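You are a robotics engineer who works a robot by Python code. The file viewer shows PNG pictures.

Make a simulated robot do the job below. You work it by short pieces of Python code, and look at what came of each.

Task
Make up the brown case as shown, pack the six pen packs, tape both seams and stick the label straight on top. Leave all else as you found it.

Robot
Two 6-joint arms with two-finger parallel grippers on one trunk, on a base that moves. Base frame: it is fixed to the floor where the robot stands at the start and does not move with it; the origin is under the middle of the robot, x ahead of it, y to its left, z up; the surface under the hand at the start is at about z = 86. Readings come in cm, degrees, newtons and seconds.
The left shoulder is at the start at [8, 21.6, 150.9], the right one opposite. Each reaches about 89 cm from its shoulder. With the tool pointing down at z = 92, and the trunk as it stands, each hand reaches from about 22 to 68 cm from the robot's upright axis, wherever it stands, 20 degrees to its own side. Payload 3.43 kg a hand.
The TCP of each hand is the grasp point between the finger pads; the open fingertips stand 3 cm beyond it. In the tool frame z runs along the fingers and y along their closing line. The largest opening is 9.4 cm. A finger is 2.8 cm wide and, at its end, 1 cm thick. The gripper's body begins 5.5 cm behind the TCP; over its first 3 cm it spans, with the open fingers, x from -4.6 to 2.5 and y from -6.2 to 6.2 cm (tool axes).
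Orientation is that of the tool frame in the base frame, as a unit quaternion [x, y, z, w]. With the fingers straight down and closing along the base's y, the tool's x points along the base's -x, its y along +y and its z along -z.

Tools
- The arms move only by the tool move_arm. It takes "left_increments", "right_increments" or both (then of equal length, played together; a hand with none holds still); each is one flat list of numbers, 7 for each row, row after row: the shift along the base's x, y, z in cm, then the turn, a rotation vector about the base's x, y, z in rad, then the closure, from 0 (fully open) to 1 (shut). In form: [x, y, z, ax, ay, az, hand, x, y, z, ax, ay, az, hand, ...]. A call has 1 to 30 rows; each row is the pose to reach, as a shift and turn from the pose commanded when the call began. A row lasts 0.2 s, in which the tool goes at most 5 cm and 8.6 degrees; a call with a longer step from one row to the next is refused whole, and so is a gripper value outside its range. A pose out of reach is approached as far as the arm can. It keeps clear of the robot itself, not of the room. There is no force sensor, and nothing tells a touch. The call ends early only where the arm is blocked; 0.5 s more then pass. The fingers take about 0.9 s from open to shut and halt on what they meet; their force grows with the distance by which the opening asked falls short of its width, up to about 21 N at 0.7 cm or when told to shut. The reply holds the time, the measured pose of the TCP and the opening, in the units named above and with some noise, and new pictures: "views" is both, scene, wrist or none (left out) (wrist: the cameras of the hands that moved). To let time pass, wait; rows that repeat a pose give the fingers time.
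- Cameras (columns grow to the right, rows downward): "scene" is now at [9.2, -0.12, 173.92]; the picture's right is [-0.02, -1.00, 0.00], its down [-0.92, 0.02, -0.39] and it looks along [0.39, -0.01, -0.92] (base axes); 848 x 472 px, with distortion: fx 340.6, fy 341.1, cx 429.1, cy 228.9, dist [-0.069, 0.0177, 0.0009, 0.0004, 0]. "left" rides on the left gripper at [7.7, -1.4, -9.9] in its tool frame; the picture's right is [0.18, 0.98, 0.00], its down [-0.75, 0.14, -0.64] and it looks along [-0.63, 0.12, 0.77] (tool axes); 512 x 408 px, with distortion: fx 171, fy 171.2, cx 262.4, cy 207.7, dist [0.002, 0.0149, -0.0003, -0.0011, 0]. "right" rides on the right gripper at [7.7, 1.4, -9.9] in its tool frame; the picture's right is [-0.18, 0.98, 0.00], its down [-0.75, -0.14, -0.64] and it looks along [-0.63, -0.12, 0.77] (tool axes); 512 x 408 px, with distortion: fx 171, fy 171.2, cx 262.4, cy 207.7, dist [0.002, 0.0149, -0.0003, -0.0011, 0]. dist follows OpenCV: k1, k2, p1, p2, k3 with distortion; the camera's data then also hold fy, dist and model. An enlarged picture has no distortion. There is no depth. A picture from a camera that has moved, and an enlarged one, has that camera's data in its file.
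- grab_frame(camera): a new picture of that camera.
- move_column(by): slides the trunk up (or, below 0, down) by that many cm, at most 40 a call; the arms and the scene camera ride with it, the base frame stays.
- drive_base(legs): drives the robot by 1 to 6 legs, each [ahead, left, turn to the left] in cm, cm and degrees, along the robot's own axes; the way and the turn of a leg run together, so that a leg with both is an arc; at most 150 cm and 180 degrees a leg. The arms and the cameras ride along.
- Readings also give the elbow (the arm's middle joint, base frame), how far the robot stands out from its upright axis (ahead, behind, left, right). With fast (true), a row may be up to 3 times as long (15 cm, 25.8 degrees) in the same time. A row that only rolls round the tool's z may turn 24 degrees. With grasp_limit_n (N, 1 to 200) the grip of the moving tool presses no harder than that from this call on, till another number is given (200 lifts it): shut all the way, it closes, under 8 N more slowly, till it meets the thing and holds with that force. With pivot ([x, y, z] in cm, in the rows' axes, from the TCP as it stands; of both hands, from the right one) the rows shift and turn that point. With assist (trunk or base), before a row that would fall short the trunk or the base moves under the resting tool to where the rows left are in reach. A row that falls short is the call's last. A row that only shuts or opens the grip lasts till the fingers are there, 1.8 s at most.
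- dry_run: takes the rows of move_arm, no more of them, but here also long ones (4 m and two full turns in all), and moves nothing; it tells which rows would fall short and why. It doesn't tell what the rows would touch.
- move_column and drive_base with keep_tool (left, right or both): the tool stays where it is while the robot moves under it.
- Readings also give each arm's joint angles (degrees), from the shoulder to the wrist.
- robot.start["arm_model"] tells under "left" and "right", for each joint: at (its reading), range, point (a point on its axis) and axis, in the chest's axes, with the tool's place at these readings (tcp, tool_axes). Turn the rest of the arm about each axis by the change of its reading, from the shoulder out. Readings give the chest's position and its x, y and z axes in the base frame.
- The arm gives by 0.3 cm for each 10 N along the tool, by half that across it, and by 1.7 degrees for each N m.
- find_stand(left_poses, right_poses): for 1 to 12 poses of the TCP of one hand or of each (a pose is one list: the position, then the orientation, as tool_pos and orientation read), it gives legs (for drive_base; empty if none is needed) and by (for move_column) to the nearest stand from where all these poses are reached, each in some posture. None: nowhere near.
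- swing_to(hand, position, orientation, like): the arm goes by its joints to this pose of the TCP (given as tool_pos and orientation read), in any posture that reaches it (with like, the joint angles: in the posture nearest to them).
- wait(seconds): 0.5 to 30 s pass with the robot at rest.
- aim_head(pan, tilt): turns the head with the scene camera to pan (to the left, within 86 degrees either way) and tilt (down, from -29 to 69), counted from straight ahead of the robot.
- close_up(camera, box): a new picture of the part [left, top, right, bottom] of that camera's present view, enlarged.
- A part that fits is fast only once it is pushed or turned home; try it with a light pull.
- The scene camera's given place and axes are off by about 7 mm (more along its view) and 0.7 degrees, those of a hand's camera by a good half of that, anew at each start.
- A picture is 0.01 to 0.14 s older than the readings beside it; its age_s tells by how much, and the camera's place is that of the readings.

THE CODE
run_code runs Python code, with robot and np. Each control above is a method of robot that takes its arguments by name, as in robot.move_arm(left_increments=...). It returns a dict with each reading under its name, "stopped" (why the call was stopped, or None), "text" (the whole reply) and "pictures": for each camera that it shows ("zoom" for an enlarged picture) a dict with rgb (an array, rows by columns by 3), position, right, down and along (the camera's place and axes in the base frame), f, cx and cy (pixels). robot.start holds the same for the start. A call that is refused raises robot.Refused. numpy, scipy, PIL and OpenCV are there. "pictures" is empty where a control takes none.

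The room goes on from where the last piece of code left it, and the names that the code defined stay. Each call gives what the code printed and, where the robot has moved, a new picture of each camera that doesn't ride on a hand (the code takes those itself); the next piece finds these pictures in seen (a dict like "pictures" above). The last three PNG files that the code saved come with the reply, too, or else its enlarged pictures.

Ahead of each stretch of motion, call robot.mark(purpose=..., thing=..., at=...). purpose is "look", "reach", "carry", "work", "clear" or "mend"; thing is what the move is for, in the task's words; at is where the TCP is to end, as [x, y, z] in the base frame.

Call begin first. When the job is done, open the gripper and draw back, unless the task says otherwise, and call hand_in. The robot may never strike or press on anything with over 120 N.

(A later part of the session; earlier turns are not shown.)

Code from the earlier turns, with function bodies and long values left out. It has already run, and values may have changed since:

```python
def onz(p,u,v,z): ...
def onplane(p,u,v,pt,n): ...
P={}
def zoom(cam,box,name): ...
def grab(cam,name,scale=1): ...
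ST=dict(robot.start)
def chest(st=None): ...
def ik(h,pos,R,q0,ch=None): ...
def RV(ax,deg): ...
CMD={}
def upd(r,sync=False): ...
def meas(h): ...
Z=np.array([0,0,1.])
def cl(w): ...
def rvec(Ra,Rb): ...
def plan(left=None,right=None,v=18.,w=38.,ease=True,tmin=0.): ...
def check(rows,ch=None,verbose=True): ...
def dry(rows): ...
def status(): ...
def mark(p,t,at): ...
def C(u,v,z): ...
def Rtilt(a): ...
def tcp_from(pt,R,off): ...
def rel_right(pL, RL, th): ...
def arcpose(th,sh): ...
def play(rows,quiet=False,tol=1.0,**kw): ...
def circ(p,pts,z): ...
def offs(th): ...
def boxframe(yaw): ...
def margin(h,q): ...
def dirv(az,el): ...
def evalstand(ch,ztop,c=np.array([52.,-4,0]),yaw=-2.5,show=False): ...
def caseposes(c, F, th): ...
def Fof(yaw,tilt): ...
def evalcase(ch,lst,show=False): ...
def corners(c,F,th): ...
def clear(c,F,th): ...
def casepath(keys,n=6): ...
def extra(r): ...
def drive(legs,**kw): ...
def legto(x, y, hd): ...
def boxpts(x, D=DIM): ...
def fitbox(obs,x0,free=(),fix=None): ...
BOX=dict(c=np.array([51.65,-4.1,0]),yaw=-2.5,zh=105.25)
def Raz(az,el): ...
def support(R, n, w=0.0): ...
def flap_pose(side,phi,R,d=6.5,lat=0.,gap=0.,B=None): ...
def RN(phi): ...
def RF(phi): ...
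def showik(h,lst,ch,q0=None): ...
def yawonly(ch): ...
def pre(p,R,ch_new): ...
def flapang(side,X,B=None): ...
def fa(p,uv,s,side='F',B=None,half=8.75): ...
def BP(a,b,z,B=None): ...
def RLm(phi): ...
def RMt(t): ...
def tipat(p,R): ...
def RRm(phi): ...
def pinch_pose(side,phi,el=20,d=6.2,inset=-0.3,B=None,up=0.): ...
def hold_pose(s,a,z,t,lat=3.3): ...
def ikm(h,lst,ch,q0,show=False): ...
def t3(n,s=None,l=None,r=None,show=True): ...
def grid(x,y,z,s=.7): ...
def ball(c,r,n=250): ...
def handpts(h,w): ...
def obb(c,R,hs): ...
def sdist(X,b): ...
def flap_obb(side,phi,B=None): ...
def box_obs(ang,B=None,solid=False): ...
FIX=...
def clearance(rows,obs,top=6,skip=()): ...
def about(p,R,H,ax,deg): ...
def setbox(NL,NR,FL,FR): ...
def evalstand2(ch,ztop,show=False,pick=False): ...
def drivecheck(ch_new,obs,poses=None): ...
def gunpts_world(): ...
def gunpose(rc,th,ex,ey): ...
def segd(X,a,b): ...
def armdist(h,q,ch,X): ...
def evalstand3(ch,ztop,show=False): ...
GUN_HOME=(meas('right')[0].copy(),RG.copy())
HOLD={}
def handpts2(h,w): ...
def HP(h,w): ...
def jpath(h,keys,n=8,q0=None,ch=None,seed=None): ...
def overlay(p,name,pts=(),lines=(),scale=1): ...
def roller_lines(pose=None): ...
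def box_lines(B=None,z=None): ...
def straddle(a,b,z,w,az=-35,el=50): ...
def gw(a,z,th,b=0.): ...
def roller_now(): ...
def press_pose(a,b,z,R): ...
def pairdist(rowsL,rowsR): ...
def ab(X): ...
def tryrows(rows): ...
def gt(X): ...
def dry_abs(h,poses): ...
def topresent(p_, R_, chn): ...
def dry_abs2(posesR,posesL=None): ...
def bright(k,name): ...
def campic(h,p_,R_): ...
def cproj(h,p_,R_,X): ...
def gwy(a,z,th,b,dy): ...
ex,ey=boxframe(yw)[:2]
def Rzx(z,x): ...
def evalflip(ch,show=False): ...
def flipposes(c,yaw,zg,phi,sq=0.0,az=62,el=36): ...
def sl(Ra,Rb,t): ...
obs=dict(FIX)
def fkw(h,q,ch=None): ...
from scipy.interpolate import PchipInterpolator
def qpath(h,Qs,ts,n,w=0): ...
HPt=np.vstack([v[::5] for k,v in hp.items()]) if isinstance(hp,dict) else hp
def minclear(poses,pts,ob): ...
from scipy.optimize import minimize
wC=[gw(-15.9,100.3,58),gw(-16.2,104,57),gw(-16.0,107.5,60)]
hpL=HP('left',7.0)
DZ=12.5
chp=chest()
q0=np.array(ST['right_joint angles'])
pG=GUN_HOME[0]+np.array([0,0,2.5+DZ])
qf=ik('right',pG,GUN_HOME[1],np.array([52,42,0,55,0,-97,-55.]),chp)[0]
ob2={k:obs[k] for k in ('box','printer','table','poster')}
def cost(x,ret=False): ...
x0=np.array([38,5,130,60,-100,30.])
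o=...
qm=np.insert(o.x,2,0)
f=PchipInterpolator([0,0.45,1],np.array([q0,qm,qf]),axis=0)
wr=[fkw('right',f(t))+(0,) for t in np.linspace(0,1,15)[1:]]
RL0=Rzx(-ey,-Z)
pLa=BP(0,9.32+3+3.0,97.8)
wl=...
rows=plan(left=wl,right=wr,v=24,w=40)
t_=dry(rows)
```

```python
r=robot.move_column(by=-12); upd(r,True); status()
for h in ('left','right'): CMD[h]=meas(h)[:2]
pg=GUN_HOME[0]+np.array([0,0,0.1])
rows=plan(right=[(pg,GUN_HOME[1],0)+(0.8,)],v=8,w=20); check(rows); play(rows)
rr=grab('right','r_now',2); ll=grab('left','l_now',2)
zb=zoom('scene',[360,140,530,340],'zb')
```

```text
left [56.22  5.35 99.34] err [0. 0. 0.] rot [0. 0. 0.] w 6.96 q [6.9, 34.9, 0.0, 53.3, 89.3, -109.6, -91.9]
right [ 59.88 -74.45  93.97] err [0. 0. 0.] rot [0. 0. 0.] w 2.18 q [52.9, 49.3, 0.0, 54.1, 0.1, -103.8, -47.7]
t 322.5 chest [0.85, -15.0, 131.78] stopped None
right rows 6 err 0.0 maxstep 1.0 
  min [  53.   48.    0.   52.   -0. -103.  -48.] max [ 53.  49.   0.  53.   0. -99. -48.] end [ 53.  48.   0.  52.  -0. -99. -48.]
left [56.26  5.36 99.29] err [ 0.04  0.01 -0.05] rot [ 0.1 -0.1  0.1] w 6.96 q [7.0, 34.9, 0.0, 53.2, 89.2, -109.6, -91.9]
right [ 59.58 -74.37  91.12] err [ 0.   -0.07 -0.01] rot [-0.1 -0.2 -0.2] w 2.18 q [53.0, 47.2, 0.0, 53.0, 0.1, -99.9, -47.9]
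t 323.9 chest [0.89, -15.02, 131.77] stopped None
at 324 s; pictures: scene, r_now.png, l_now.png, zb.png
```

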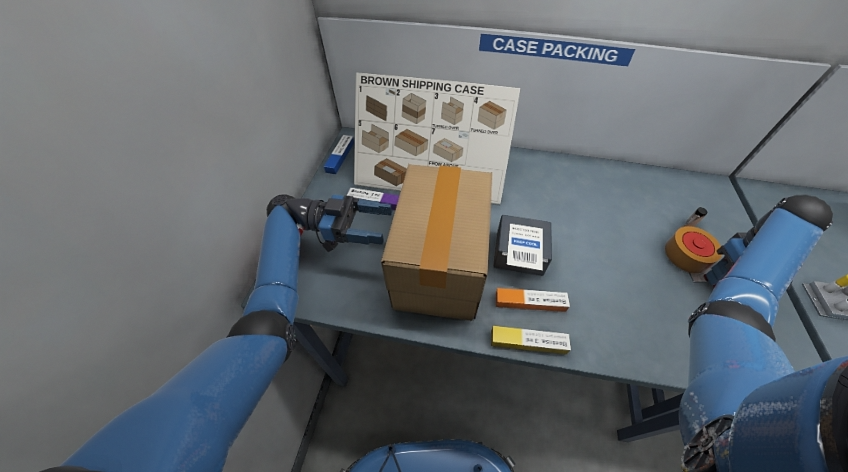

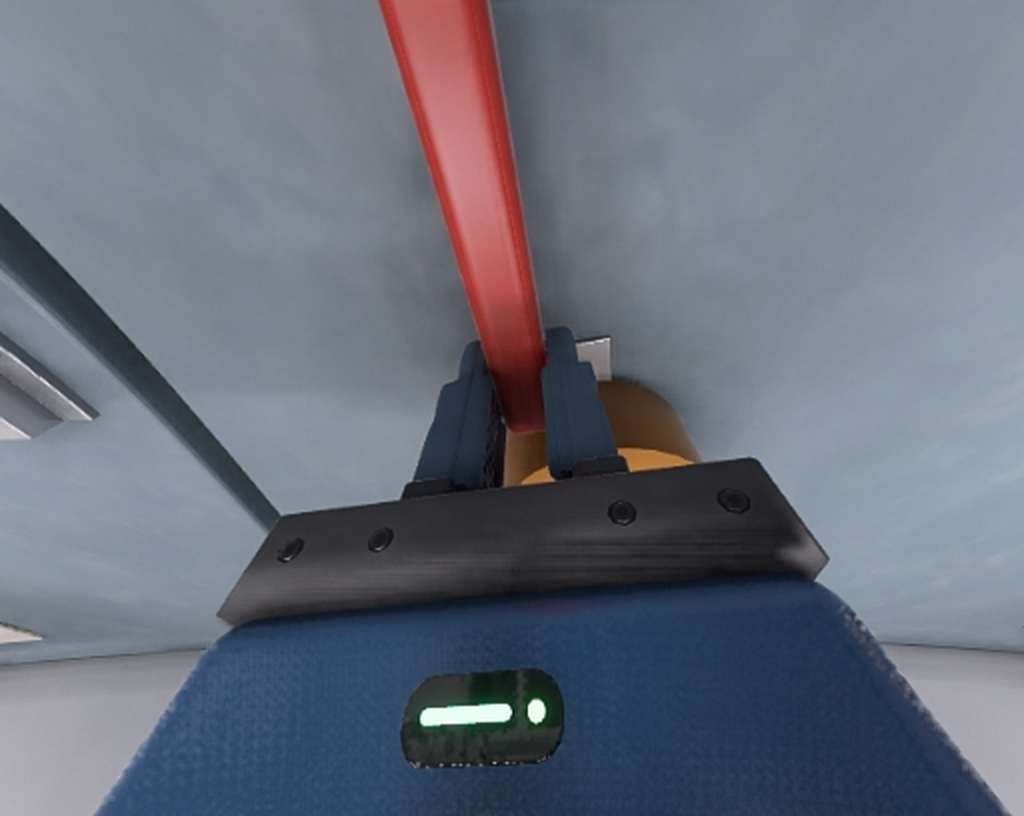

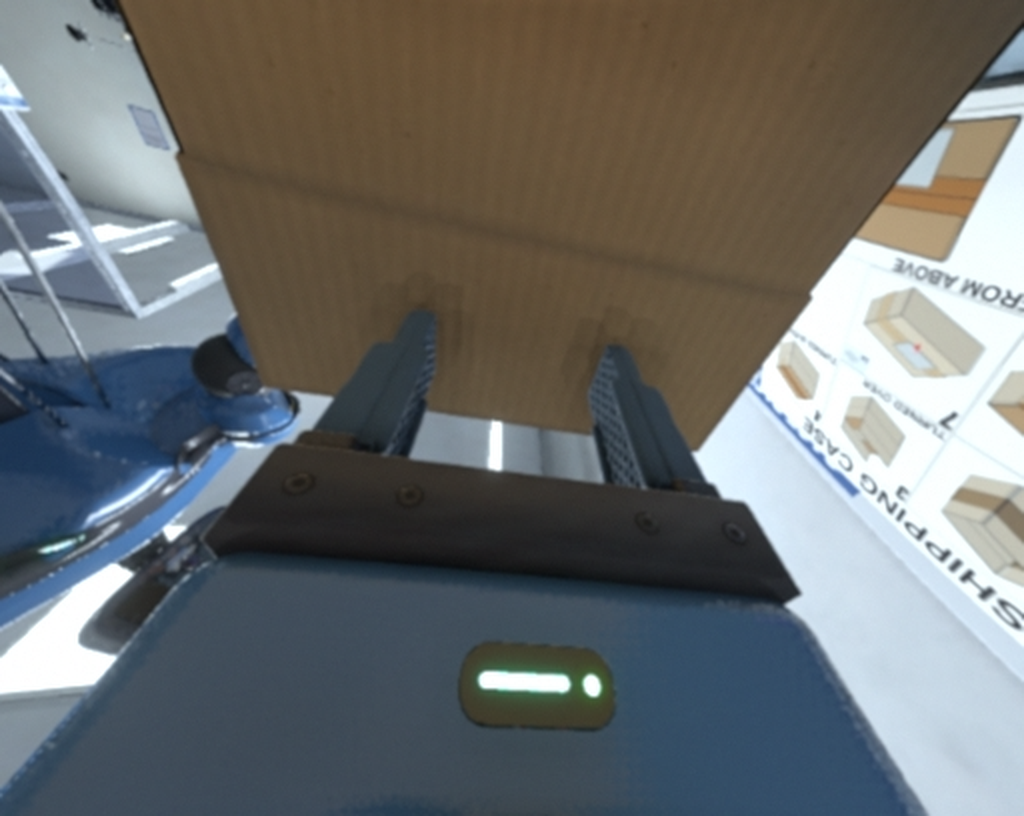

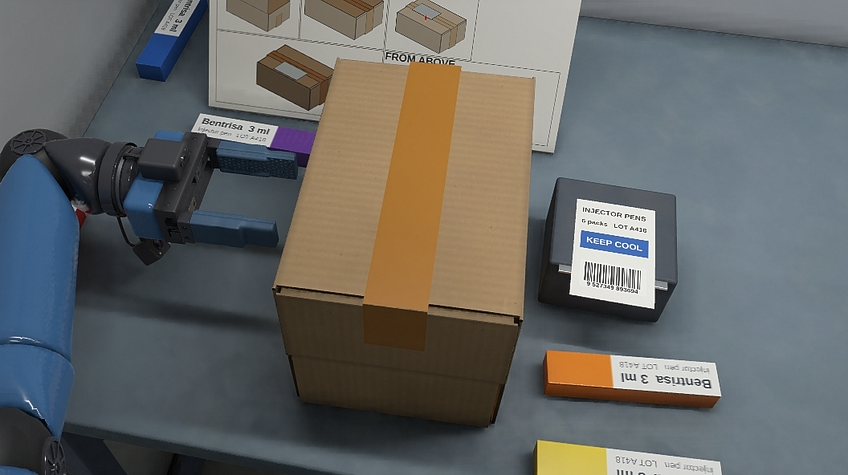

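```python
zb=P['zb']
W={k:onz(zb,*v,105.4) for k,v in {'FL':(337,58),'FR':(535,76),'NL':(274,286),'NR':(524,316)}.items()}
d=(W['FL']+W['FR']-W['NL']-W['NR']); yw=np.degrees(np.arctan2(d[1],d[0])); c=(W['FL']+W['FR']+W['NL']+W['NR'])/4
print(yw,c)
BOX['c']=np.array([c[0]+0.25,c[1]+0.36,0.]); BOX['yaw']=yw; ex,ey=boxframe(yw)[:2]
pl=P['l_now']
for n,uv in (('crease N',(178,153)),('crease F',(810,297)),('top N',(262,386)),('top F',(698,451))):
    print(n,np.round(ab(onplane(pl,uv[0]/2,uv[1]/2,BP(0,9.32,100),ey)),2))
HOLD.pop('right',None)
RRp=Rzx(dirv(62+yw,36),Z)
fp=HP('right',0)['finger']; s=(fp@RRp.T)@ey; i=s.argmax(); print('support',fp[i],s.max(), support(RRp,ey))
for k,v in HP('right',0).items(): print(k, (s.max()-((v@RRp.T)@ey)).min().round(2))
print(np.unique(fp[:,2].round(1))[-5:], fp[fp[:,2]>2.5].min(0),fp[fp[:,2]>2.5].max(0))
```

```text
-0.11973944499304612 [ 56.05  -9.56 105.4 ]
crease N [-13.26   9.32  94.73]
crease F [12.12  9.32 94.86]
top N [-13.53   9.32 104.82]
top F [ 12.24   9.32 104.86]
support [ 1.4  -1.03  2.95] 3.3173755556586353 [-1.23  0.86  2.35]
finger 0.0
body 3.46
cam 4.98
wrist 9.7
[1.3 1.7 2.1 2.5 3. ] [-1.4  -1.03  2.53] [1.4  1.03 2.95]
at 324 s; pictures: none, as the robot has not moved
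```

```python
BOX['c']=np.array([56.05,-9.4,0.])
ZG=98.3; HWO=9.32
def flip2(c,yaw,zg,phi,gL,gR,RRp,ct):
    e1,e2=boxframe(yaw)[:2]; C=np.array([c[0],c[1],zg])
    RLp=RV(e2,phi)@Rzx(-e2,-Z)
    Rr=RV(Z,yaw-BOX['yaw'])@RRp
    return (C+e2*(HWO+3.0+gL),RLp),(C-e2*(HWO+gR)-Rr@ct,Rr)
ZF=86.05+(105.42-ZG)
keysF=[(0,ZG,0),(0,ZG+1.6,0),(15,103.4,0.1),(32,105.6,0.2),(50,106.2,0.3),(70,105.3,0.4),(90,104,0.5),(120,103.4,0.7),(150,101.2,0.85),(168,98,0.95),(180,ZF+1.8,1),(180,ZF,1)]
CF=np.array([53.6,-9.2]); YF=-2.0
def flipway(RRp,ct,gL,gR):
    L=[];Rr=[]
    for phi,zg,t in keysF:
        c=BOX['c'][:2]*(1-t)+CF*t; yaw=BOX['yaw']*(1-t)+YF*t
        l,r_=flip2(c,yaw,zg,phi,gL,gR,RRp,ct); L.append(l+(7,)); Rr.append(r_+(0,))
    return L,Rr
obn={k:v for k,v in obs.items() if k!='box'}
for name,az,el,xv in (('top',62,36,Z),('below',66,34,-Z),('below2',70,30,-Z)):
    RRp=Rzx(dirv(az+BOX['yaw'],el),xv)
    n_t=RRp.T@ey; ct=np.array([0.9*np.sign(n_t[0]),0.6*np.sign(n_t[1]),2.9])
    print(name,'ct',ct,'wall clearance',{k:((ct@n_t)-(v@n_t)).min().round(1) for k,v in HP('right',0).items()})
    L,Rr=flipway(RRp,ct,0,0)
    for h,ws,q in (('left',L,np.array(ST['left_joint angles'])),('right',Rr,np.array([15,0,0,115,50,-95,110. if name=='top' else -60.]))):
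        Q=[]
        for w_ in ws:
            o=ik(h,w_[0],w_[1],q,chest()); q=o[0]; Q.append(np.r_[q,o[1]])
        Q=np.array(Q); print('  ',h,Q.min(0).round(),Q.max(0).round())
    clearance({'left':[(w_[0],w_[1],cl(7)) for w_ in L],'right':[(w_[0],w_[1],1.0) for w_ in Rr]},obn,top=7)
```

```text
top ct [ 0.9 -0.6  2.9] wall clearance {'finger': np.float64(-0.5), 'body': np.float64(3.0), 'cam': np.float64(4.5), 'wrist': np.float64(9.2)}
   left [   5.   30.    0.   45.   86. -109.  -92.    0.] [   5.   33.    0.   71.   94. -107.   82.    0.]
   right [  15.   -5.    0.  121.   46. -104.  127.    0.] [ 15.  11.   0. 131.  48. -86. 144.   0.]
  clear ('left', 'wrist', 'red') (0.2, 11)
  clear ('right', 'finger', 'printer') (0.6, 11)
  clear ('left', 'cam', 'table') (1.2, 0)
  clear ('left', 'wrist', 'table') (1.9, 11)
  clear ('right', 'body', 'printer') (2.0, 11)
  clear ('left', 'body', 'table') (2.5, 11)
  clear ('right', 'finger', 'orange') (4.2, 11)
below ct [-0.9  0.6  2.9] wall clearance {'finger': np.float64(-0.5), 'body': np.float64(3.6), 'cam': np.float64(12.5), 'wrist': np.float64(9.9)}
   left [   5.   30.    0.   45.   86. -109.  -92.    0.] [   5.   33.    0.   71.   94. -107.   82.    0.]
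   right [  16.   -3.    0.  118.   50. -104.  -57.    0.] [ 17.  11.   0. 128.  53. -88. -39.   0.]
  clear ('left', 'wrist', 'red') (0.2, 11)
  clear ('right', 'finger', 'printer') (0.4, 11)
  clear ('left', 'cam', 'table') (1.2, 0)
  clear ('right', 'body', 'printer') (1.6, 11)
  clear ('left', 'wrist', 'table') (1.9, 11)
  clear ('left', 'body', 'table') (2.5, 11)
  clear ('right', 'cam', 'orange') (2.5, 11)
below2 ct [-0.9  0.6  2.9] wall clearance {'finger': np.float64(-0.4), 'body': np.float64(4.5), 'cam': np.float64(13.0), 'wrist': np.float64(10.8)}
   left [   5.   30.    0.   45.   86. -109.  -92.    0.] [   5.   33.    0.   71.   94. -107.   82.    0.]
   right [  18.   -2.    0.  115.   56. -102.  -63.    0.] [ 18.  11.   0. 125.  59. -88. -44.   0.]
  clear ('right', 'finger', 'printer') (0.1, 11)
  clear ('left', 'wrist', 'red') (0.2, 11)
  clear ('right', 'cam', 'orange') (0.9, 11)
  clear ('right', 'body', 'printer') (1.0, 11)
  clear ('left', 'cam', 'table') (1.2, 0)
  clear ('left', 'wrist', 'table') (1.9, 11)
  clear ('left', 'body', 'table') (2.5, 11)
at 324 s; pictures: none, as the robot has not moved
```

```python
CF=np.array([52.6,-9.3]); YF=-2.0
def flipway(RRp,ct,gL,gR):
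    L=[];Rr=[]
    for phi,zg,t in keysF:
        c=BOX['c'][:2]*(1-t)+CF*t; yaw=BOX['yaw']*(1-t)+YF*t
        l,r_=flip2(c,yaw,zg,phi,gL,gR,RRp,ct)
        tl=5*np.clip((phi-110)/70,0,1)
        Rl=l[1]@RV(np.array([0,1.,0]),tl)
        if Rl[2,2]>l[1][2,2]: Rl=l[1]@RV(np.array([0,1.,0]),-tl)
        pl_=l[0]+l[1][:,2]*3-Rl[:,2]*3+boxframe(yaw)[1]*0.07*tl/5
        L.append((pl_,Rl,7)); Rr.append(r_+(0,))
    return L,Rr
RRp=Rzx(dirv(64+BOX['yaw'],39),-Z)
n_t=RRp.T@ey; ct=np.array([0.9*np.sign(n_t[0]),0.6*np.sign(n_t[1]),2.9])
print({k:((ct@n_t)-(v@n_t)).min().round(1) for k,v in HP('right',0).items()})
L,Rr=flipway(RRp,ct,0,0)
clearance({'left':[(w_[0],w_[1],cl(7)) for w_ in L],'right':[(w_[0],w_[1],1.0) for w_ in Rr]},obn,top=7)
print(L[-1][1][:,2])
# right hand: let go of the gun and come to the case
pg=CMD['right'][0]; Rg=CMD['right'][1]
pin=flip2(BOX['c'],BOX['yaw'],ZG,0,1.0,1.6,RRp,ct)
wr=[(pg,Rg,4.4,0.5),(pg+[0,0,4.5],Rg,4.4),(np.array([57,-58,101.]),sl(Rg,RRp,0.3),2),(np.array([54,-38,102.5]),sl(Rg,RRp,0.75),0),(pin[1][0]+[0,-1.5,1],RRp,0),pin[1]+(0,)]
wl=[pin[0]+(7,)]
obs['box']=obb(BP(0,0,95.7),np.c_[ex,ey,Z],np.array([13.3,9.35,9.7]))
rows=plan(left=wl,right=wr,v=22,w=38); check(rows); t_=dry(rows); clearance(rows,obs,top=6); print(len(rows['right']))
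```

```text
{'finger': np.float64(-0.5), 'body': np.float64(2.9), 'cam': np.float64(11.8), 'wrist': np.float64(8.9)}
  clear ('left', 'cam', 'table') (1.2, 0)
  clear ('right', 'finger', 'printer') (1.5, 11)
  clear ('left', 'wrist', 'red') (2.0, 11)
  clear ('right', 'body', 'printer') (2.4, 11)
  clear ('left', 'body', 'table') (3.3, 11)
  clear ('right', 'cam', 'yellow') (3.7, 11)
  clear ('right', 'finger', 'orange') (3.9, 11)
[-0.03 -1.   -0.09]
left rows 18 err 0.0 maxstep 0.7 
  min [   6.   33.    0.   53.   89. -109.  -93.] max [   7.   35.    0.   54.   89. -108.  -92.] end [   6.   33.    0.   54.   89. -108.  -93.]
right rows 18 err 5.14 maxstep 12.0 
  min [  17.    6.    0.   52.    0. -115.  -49.] max [ 53.  48.   0. 124.  48. -99. -43.] end [ 17.   6.   0. 121.  47. -99. -49.]
right hand would fall short: row 6, 7, 8, 9, 10, 11, 12, 13, 14, 15, 16, 17, 18, 19 (row 6: joint 5 at its end (1 is at the shoulder); short by 0.4 cm and 0.0 degrees; another posture of the arm reaches the last pose; with assist the robot looks for a place from which the rows are in reach)
  clear ('left', 'finger', 'box') (1.0, 3)
  clear ('right', 'finger', 'box') (1.1, 17)
  clear ('left', 'cam', 'table') (1.2, 17)
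  clear ('right', 'finger', 'table') (2.1, 0)
  clear ('right', 'finger', 'printer') (3.1, 17)
  clear ('right', 'body', 'box') (4.5, 17)
18
at 324 s; pictures: scene
```

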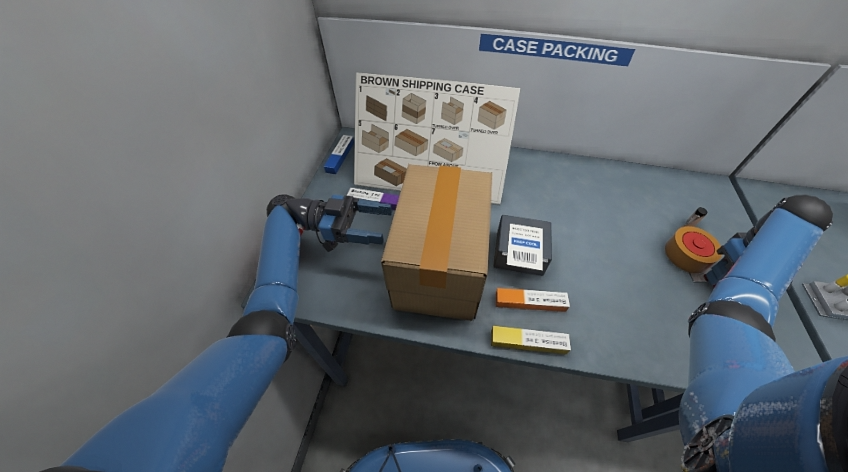

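```python
obs['gun']=obb(GUN_HOME[0]+GUN_HOME[1]@np.array([-8,2.7,1.7]),GUN_HOME[1],np.array([5.5,5.5,3.2]))
def jway(h,pa,Ra,pb,Rb,qa,qb,ob,w=0,margin=3.0,pts=None,n=10,ch=None,tm=0.5,extra=None):
    ch=ch or chest()
    qa=ik(h,pa,Ra,np.array(qa,float),ch)[0]; o=ik(h,pb,Rb,np.array(qb,float),ch); qb=o[0]
    if o[1]>0.05: print('END UNREACHABLE',o)
    if pts is None: pts=np.vstack([v[::4] for v in HP(h,w).values()])
    if extra is not None: pts=np.vstack([pts,extra])
    def cost(x,ret=False):
        qm=np.insert(x,2,0)
        f=PchipInterpolator([0,tm,1],np.array([qa,qm,qb]),axis=0); Q=f(np.linspace(0,1,19))
        ps=[fkw(h,q,ch) for q in Q]
        m=minclear(ps[2:-2],pts,ob)
        L=sum(np.linalg.norm(a[0]-b[0]) for a,b in zip(ps,ps[1:]))+sum(np.degrees(np.linalg.norm(rvec(a[1],b[1]))) for a,b in zip(ps,ps[1:]))*0.5
        lim=max(0,-Q[1:-1,5].min()-111)+max(0,Q[1:-1,3].max()-143)+max(0,25-Q[1:-1,3].min())
        if ret: return round(m,1),round(L),qm.round()
        return L+30*max(0,margin-m)+10*lim
    x0=np.delete(qa*(1-tm)+qb*tm,2)
    o=minimize(cost,x0,method='Nelder-Mead',options=dict(maxfev=300,initial_simplex=x0+np.vstack([np.zeros(6),np.eye(6)*7])))
    print('jway',qa.round(),qb.round(),cost(o.x,True))
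    f=PchipInterpolator([0,tm,1],np.array([qa,np.insert(o.x,2,0),qb]),axis=0)
    ws=[fkw(h,f(t),ch) for t in np.linspace(0,1,n+1)[1:]]
    ws[-1]=(np.array(pb,float),Rb)
    return ws
ws=jway('right',pg+[0,0,6],Rg,pin[1][0]+[0,-1.5,0.7],RRp,ST['right_joint angles'],[17,6,0,121,47,-99,-49],{k:obs[k] for k in ('gun','printer','box','table')},w=2,margin=3.5)
wr=[(pg,Rg,4.4,0.5),(pg+[0,0,6],Rg,4.4)]+[w_+(max(0,4.4-1.0*i),) for i,w_ in enumerate(ws)]+[pin[1]+(0,)]
rows=plan(left=wl,right=wr,v=22,w=38); check(rows); t_=dry(rows); cl_=clearance(rows,obs,top=9); print(len(rows['right']),[w_[0].round() for w_ in ws])
```

```text
jway [  53.   49.    0.   60.    0. -109.  -48.] [  19.    7.    0.  121.   49. -101.  -49.] (np.float64(3.5), 89, array([  48.,   31.,    0.,   93.,   24., -111.,  -52.]))
left rows 19 err 0.0 maxstep 0.7 
  min [   6.   33.    0.   53.   89. -109.  -93.] max [   7.   35.    0.   54.   89. -108.  -92.] end [   6.   33.    0.   54.   89. -108.  -93.]
right rows 19 err 0.0 maxstep 8.5 
  min [  17.    6.    0.   52.    0. -111.  -52.] max [ 53.  49.   0. 121.  48. -99. -48.] end [ 17.   6.   0. 121.  47. -99. -49.]
every row is in reach
  clear ('left', 'finger', 'box') (1.0, 3)
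  clear ('right', 'finger', 'box') (1.1, 18)
  clear ('right', 'finger', 'gun') (1.1, 4)
  clear ('left', 'cam', 'table') (1.2, 18)
  clear ('right', 'finger', 'table') (2.1, 0)
  clear ('right', 'finger', 'printer') (2.8, 14)
  clear ('right', 'body', 'gun') (4.1, 2)
  clear ('right', 'body', 'box') (4.5, 18)
  clear ('left', 'wrist', 'red') (4.6, 18)
19 [array([ 60., -72.,  98.]), array([ 61., -70.,  98.]), array([ 61., -67.,  98.]), array([ 61., -64.,  98.]), array([ 61., -60.,  98.]), array([ 61., -55.,  98.]), array([ 61., -49.,  99.]), array([ 61., -41.,  99.]), array([ 59., -33.,  99.]), array([ 55., -25., 100.])]
at 324 s; pictures: scene
```

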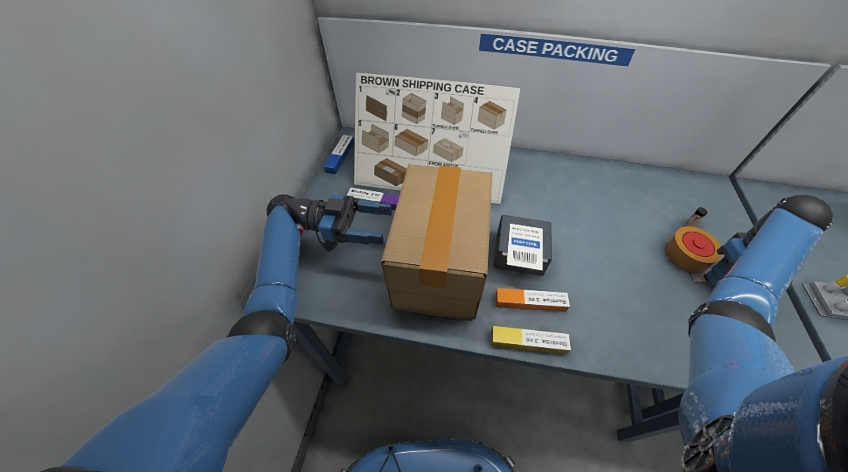

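```python
mark('clear','tape gun',pg+[0,0,6])
rows=plan(right=[(pg,Rg,4.4,0.2)]); play(rows,quiet=True); print(ST['right_grip_width'])
mark('reach','brown case',pin[1][0])
rows=plan(left=wl,right=wr[1:],v=22,w=38); play(rows)
zb=zoom('scene',[360,140,560,340],'zb'); rr=grab('right','r_now',2); zg=zoom('scene',[640,180,800,310],'zg')
```

```text
4.4
left [56.08  4.02 98.11] err [ 0.    0.1  -0.19] rot [ 0.1 -0.1  0.1] w 6.96 q [5.6, 33.4, 0.0, 53.9, 89.0, -107.8, -93.2]
right [ 55.26 -23.04  99.37] err [-0.06  0.08 -0.06] rot [ 0.1 -0.1 -0.4] w 0.0 q [17.1, 6.2, 0.0, 121.1, 47.1, -98.7, -48.4]
t 329.5 chest [0.78, -14.83, 131.73] stopped None
at 330 s; pictures: scene, zb.png, r_now.png, zg.png
```

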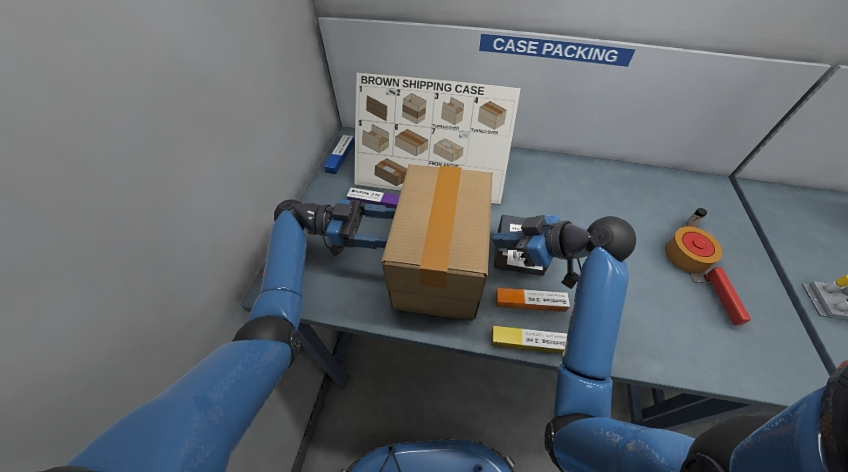

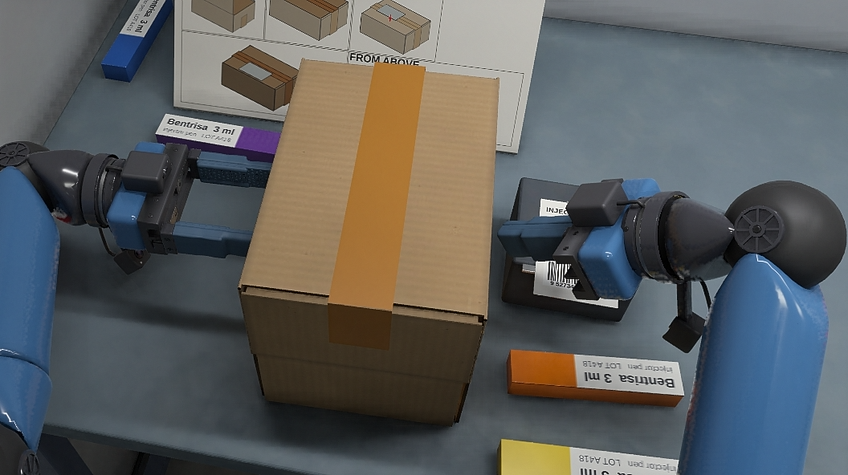

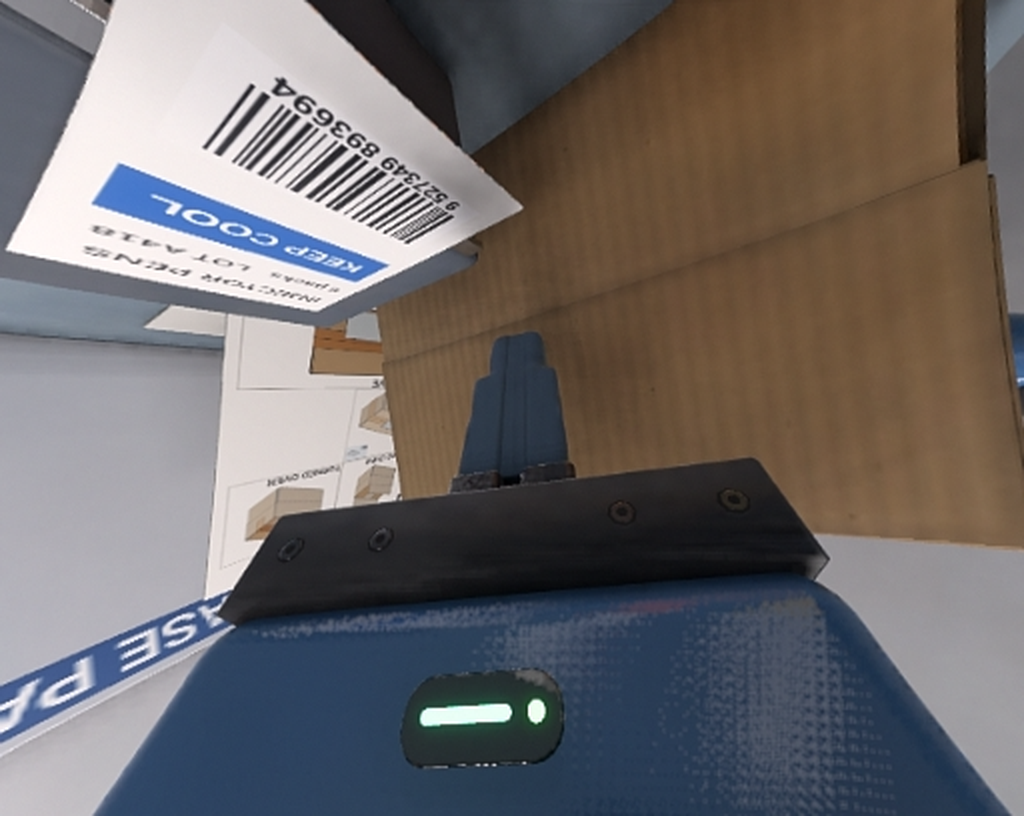

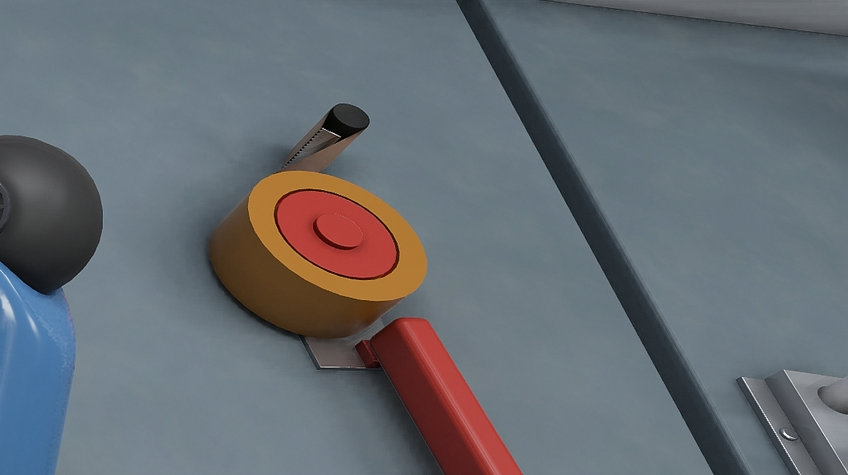

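```python
P['r_label1']=P['r_now']; zl=zoom('right',[0,0,280,180],'r_label1z')
for h in ('left','right'): CMD[h]=(meas(h)[0],CMD[h][1])
pin=flip2(BOX['c'],BOX['yaw'],ZG,0,-0.3,-0.3,RRp,ct)
mark('reach','brown case',pin[0][0])
rows=plan(left=[pin[0]+(7,1.0)],right=[pin[1]+(0,1.0)],v=4); play(rows)
print('gap now', np.round(ab(meas('left')[0]+meas('left')[1][:,2]*3),2), np.round(ab(meas('right')[0]+meas('right')[1]@ct),2))
ll=grab('left','l_now',2); rr=grab('right','r_now',2)
```

```text
left [56.03  3.08 98.5 ] err [-0.05  0.46  0.2 ] rot [ 0.1 -0.2  0. ] w 6.99 q [4.6, 32.7, 0.0, 55.6, 89.3, -106.9, -92.2]
right [ 55.32 -21.68  99.62] err [-0.01 -0.46  0.19] rot [-0.  -0.  -0.8] w 0.0 q [14.7, 6.2, 0.0, 121.5, 45.4, -97.5, -46.7]
t 331.3 chest [0.8, -14.83, 131.73] stopped None
gap now [-0.05  9.48 98.49] [ 0.03 -9.49 98.49]
at 331 s; pictures: scene, r_label1z.png, l_now.png, r_now.png
```

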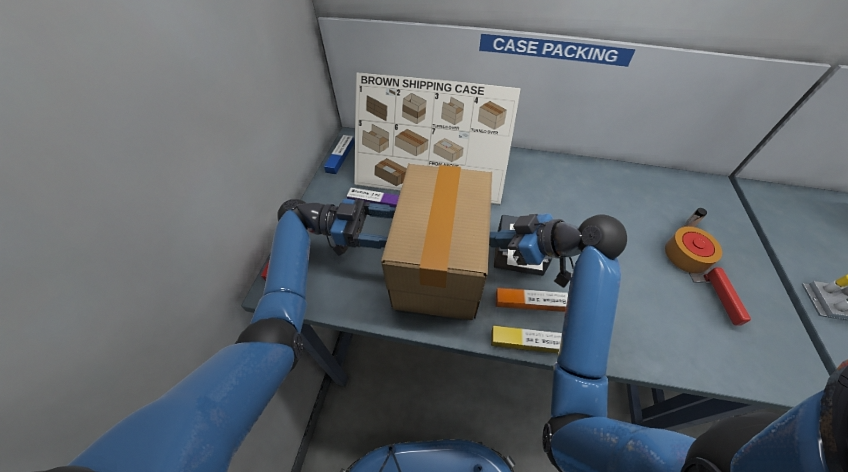

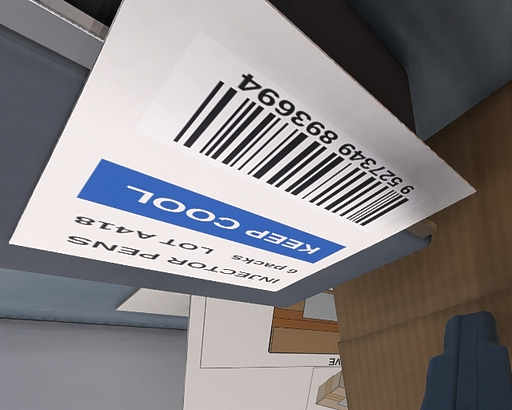

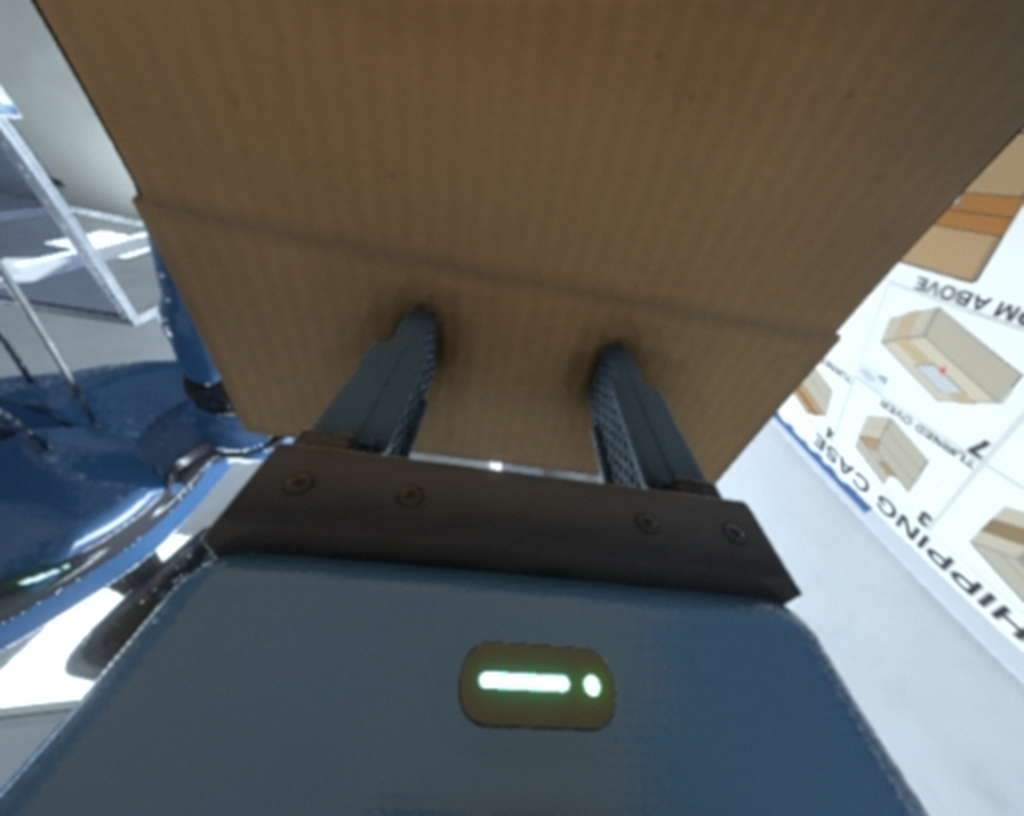

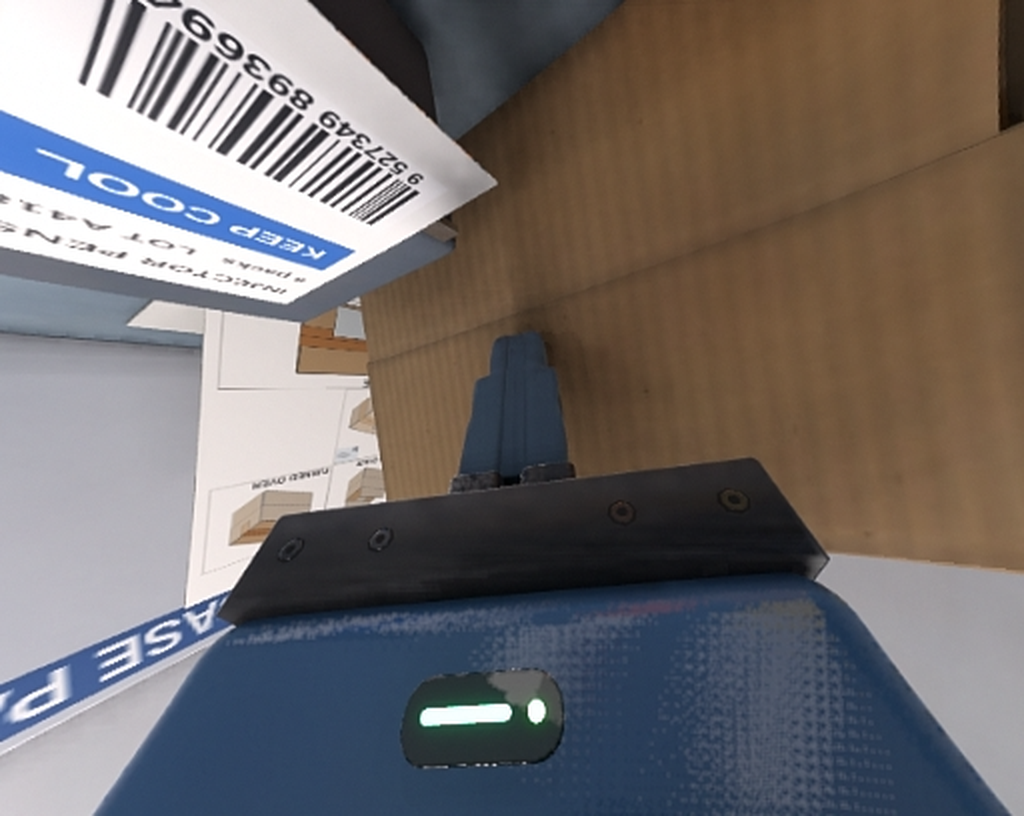

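```python
L,Rr=flipway(RRp,ct,-0.3,-0.3)
def sync2(L,Rr,v=16,w=36):
    # equal timing for both hands, segment by segment
    pl_,Rl_=CMD['left']; out=[]
    Lw=[];Rw=[]
    for l,r_ in zip(L,Rr):
        T_=max(np.linalg.norm(l[0]-pl_)/v,np.degrees(np.linalg.norm(rvec(Rl_,l[1])))/w,0.2)
        Lw.append(l[:3]+(T_,)); Rw.append(r_[:3]+(T_,)); pl_,Rl_=l[0],l[1]
    return Lw,Rw
Lw,Rw=sync2(L[1:4],Rr[1:4],v=9,w=30)
rows=plan(left=Lw,right=Rw,v=100,w=400); check(rows); t_=dry(rows)
def axerr(rows):
    e=[]
    for l,r_ in zip(rows['left'],rows['right']):
        a=l[0]+l[1][:,2]*3; b=r_[0]+r_[1]@ct; d=b-a
        n_=l[1][:,2].copy(); n_[2]=0; n_/=np.linalg.norm(n_)
        e.append([d@n_,np.linalg.norm(d-n_*(d@n_))])
    e=np.array(e); print('span',e[:,0].min().round(2),e[:,0].max().round(2),'off axis',e[:,1].max().round(2))
    return e
e=axerr(rows)
mark('carry','brown case',L[-1][0])
if e[:,1].max()<0.15 and 'fall short' not in t_['text']:
    play(rows); zb=zoom('scene',[340,110,560,340],'zb'); ll=grab('left','l_now',2)
```

```text
left rows 9 err 0.0 maxstep 8.2 
  min [   4.   31.    0.   56.   90. -107.  -92.] max [   4.   32.    0.   71.   94. -106.  -46.] end [   4.   31.    0.   71.   94. -107.  -46.]
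right rows 9 err 0.0 maxstep 1.9 
  min [  14.    7.    0.  121.   46. -107.  -47.] max [ 14.  13.   0. 129.  48. -98. -37.] end [  14.   13.    0.  129.   48. -107.  -37.]
every row is in reach
span 18.04 18.04 off axis 0.0
left [ 55.51   3.13 105.67] err [0.05 0.49 0.07] rot [-0.  -0.2 -0.3] w 6.99 q [4.8, 31.5, 0.0, 70.5, 93.8, -107.2, -45.8]
right [ 54.63 -21.63 106.8 ] err [ 0.07 -0.44  0.07] rot [-0.  -0.  -0.4] w 0.0 q [14.6, 12.8, 0.0, 128.9, 47.6, -107.2, -36.2]
t 333.6 chest [0.8, -14.83, 131.73] stopped None
at 334 s; pictures: scene, zb.png, l_now.png
```

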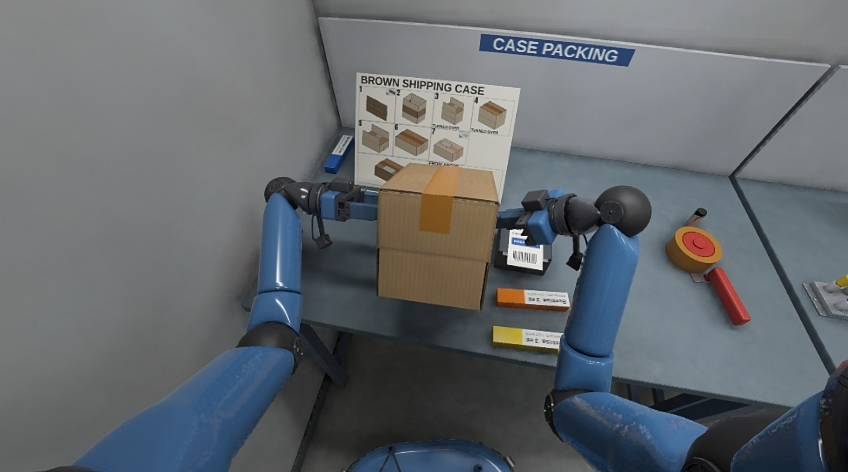

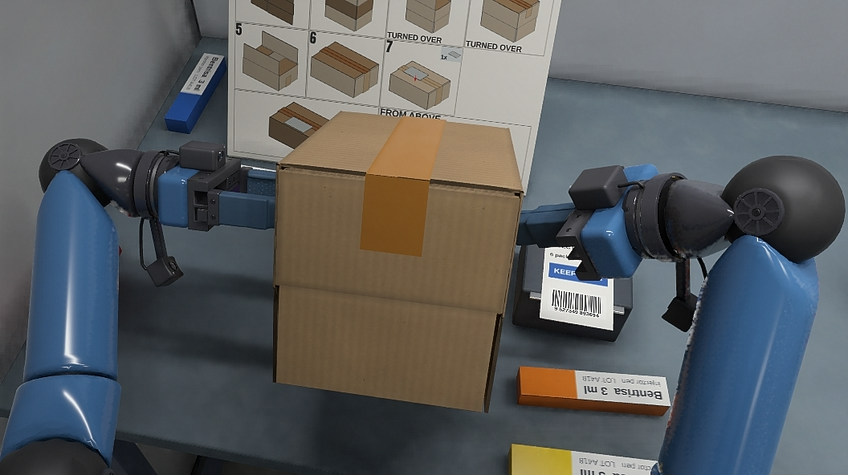

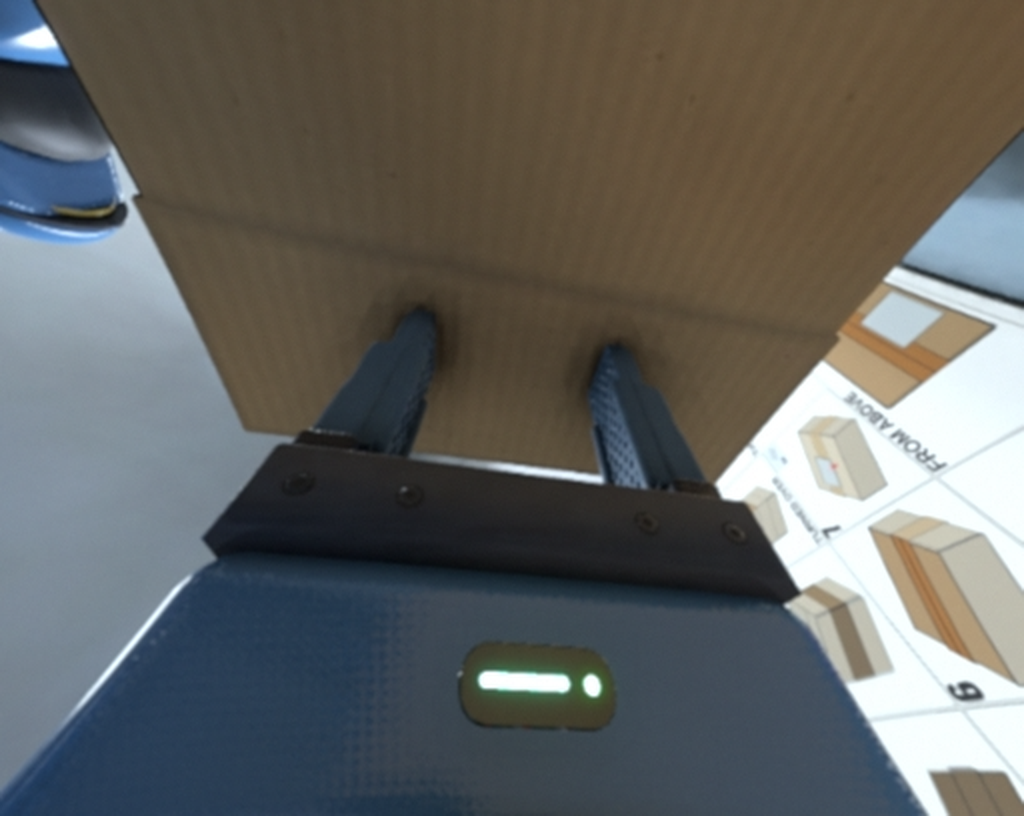

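```python
Lw,Rw=sync2(L[4:11],Rr[4:11],v=9,w=34)
rows=plan(left=Lw,right=Rw,v=100,w=400); check(rows); t_=dry(rows); e=axerr(rows)
if e[:,1].max()<0.15 and 'fall short' not in t_['text']:
    play(rows); zb=zoom('scene',[340,130,560,360],'zb'); ll=grab('left','l_now',2); rr=grab('right','r_now',2)
```

```text
left rows 24 err 0.0 maxstep 7.2 
  min [   4.   27.    0.   61.   84. -109.  -44.] max [   5.   31.    0.   72.   94. -107.   87.] end [   5.   28.    0.   61.   84. -109.   87.]
right rows 24 err 0.0 maxstep 2.3 
  min [  14.   -3.    0.  125.   44. -108.  -50.] max [ 14.  13.   0. 131.  48. -92. -35.] end [ 14.  -3.   0. 125.  44. -92. -50.]
every row is in reach
span 18.04 18.11 off axis 0.44
at 334 s; pictures: scene
```

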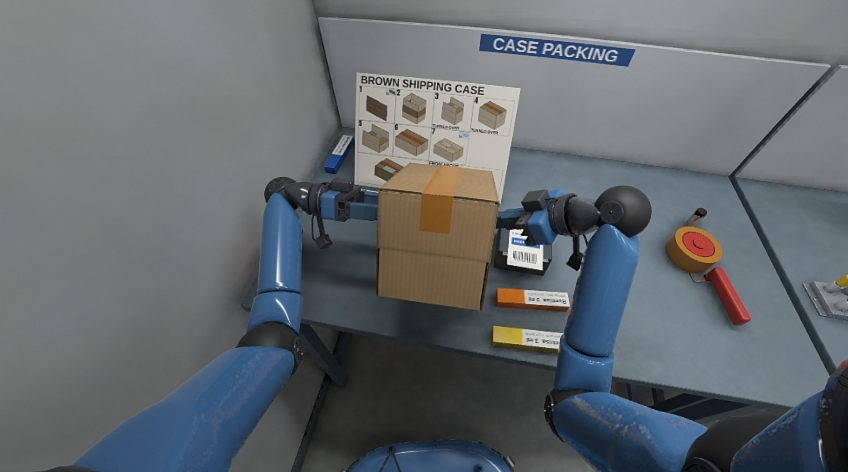

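```python
dd=[((r_[0]+r_[1]@ct)-(l[0]+l[1][:,2]*3)) for l,r_ in zip(rows['left'],rows['right'])]
print(np.round([d_@l[1][:,1] for d_,l in zip(dd,rows['left'])],2), np.round([d_[2] for d_ in dd],2))
if max(abs(d_@l[1][:,1]) for d_,l in zip(dd,rows['left']))<0.1:
    play(rows); zb=zoom('scene',[340,130,560,360],'zb'); ll=grab('left','l_now',2); rr=grab('right','r_now',2)
```

```text
[-0.   -0.   -0.   -0.   -0.   -0.   -0.   -0.   -0.   -0.01 -0.02 -0.02 -0.02 -0.   -0.03 -0.04 -0.04 -0.02 -0.01 -0.01 -0.   -0.01 -0.    0.  ] [ 0.  0.  0.  0.  0.  0.  0.  0.  0. -0. -0. -0. -0. -0. -0. -0. -0. -0.  0.  0.  0.  0.  0.  0.]
left [52.96  3.36 95.35] err [-0.06  0.59  0.12] rot [-0.2 -0.4 -0.5] w 6.99 q [5.5, 28.4, 0.0, 60.3, 84.5, -109.8, 86.4]
right [ 51.52 -21.51  96.28] err [ 0.03 -0.42  0.18] rot [-0.1  0.1 -0.7] w 0.0 q [14.4, -2.7, 0.0, 125.2, 44.0, -92.7, -49.1]
t 338.6 chest [0.79, -14.83, 131.73] stopped None
at 339 s; pictures: scene, zb.png, l_now.png, r_now.png
```

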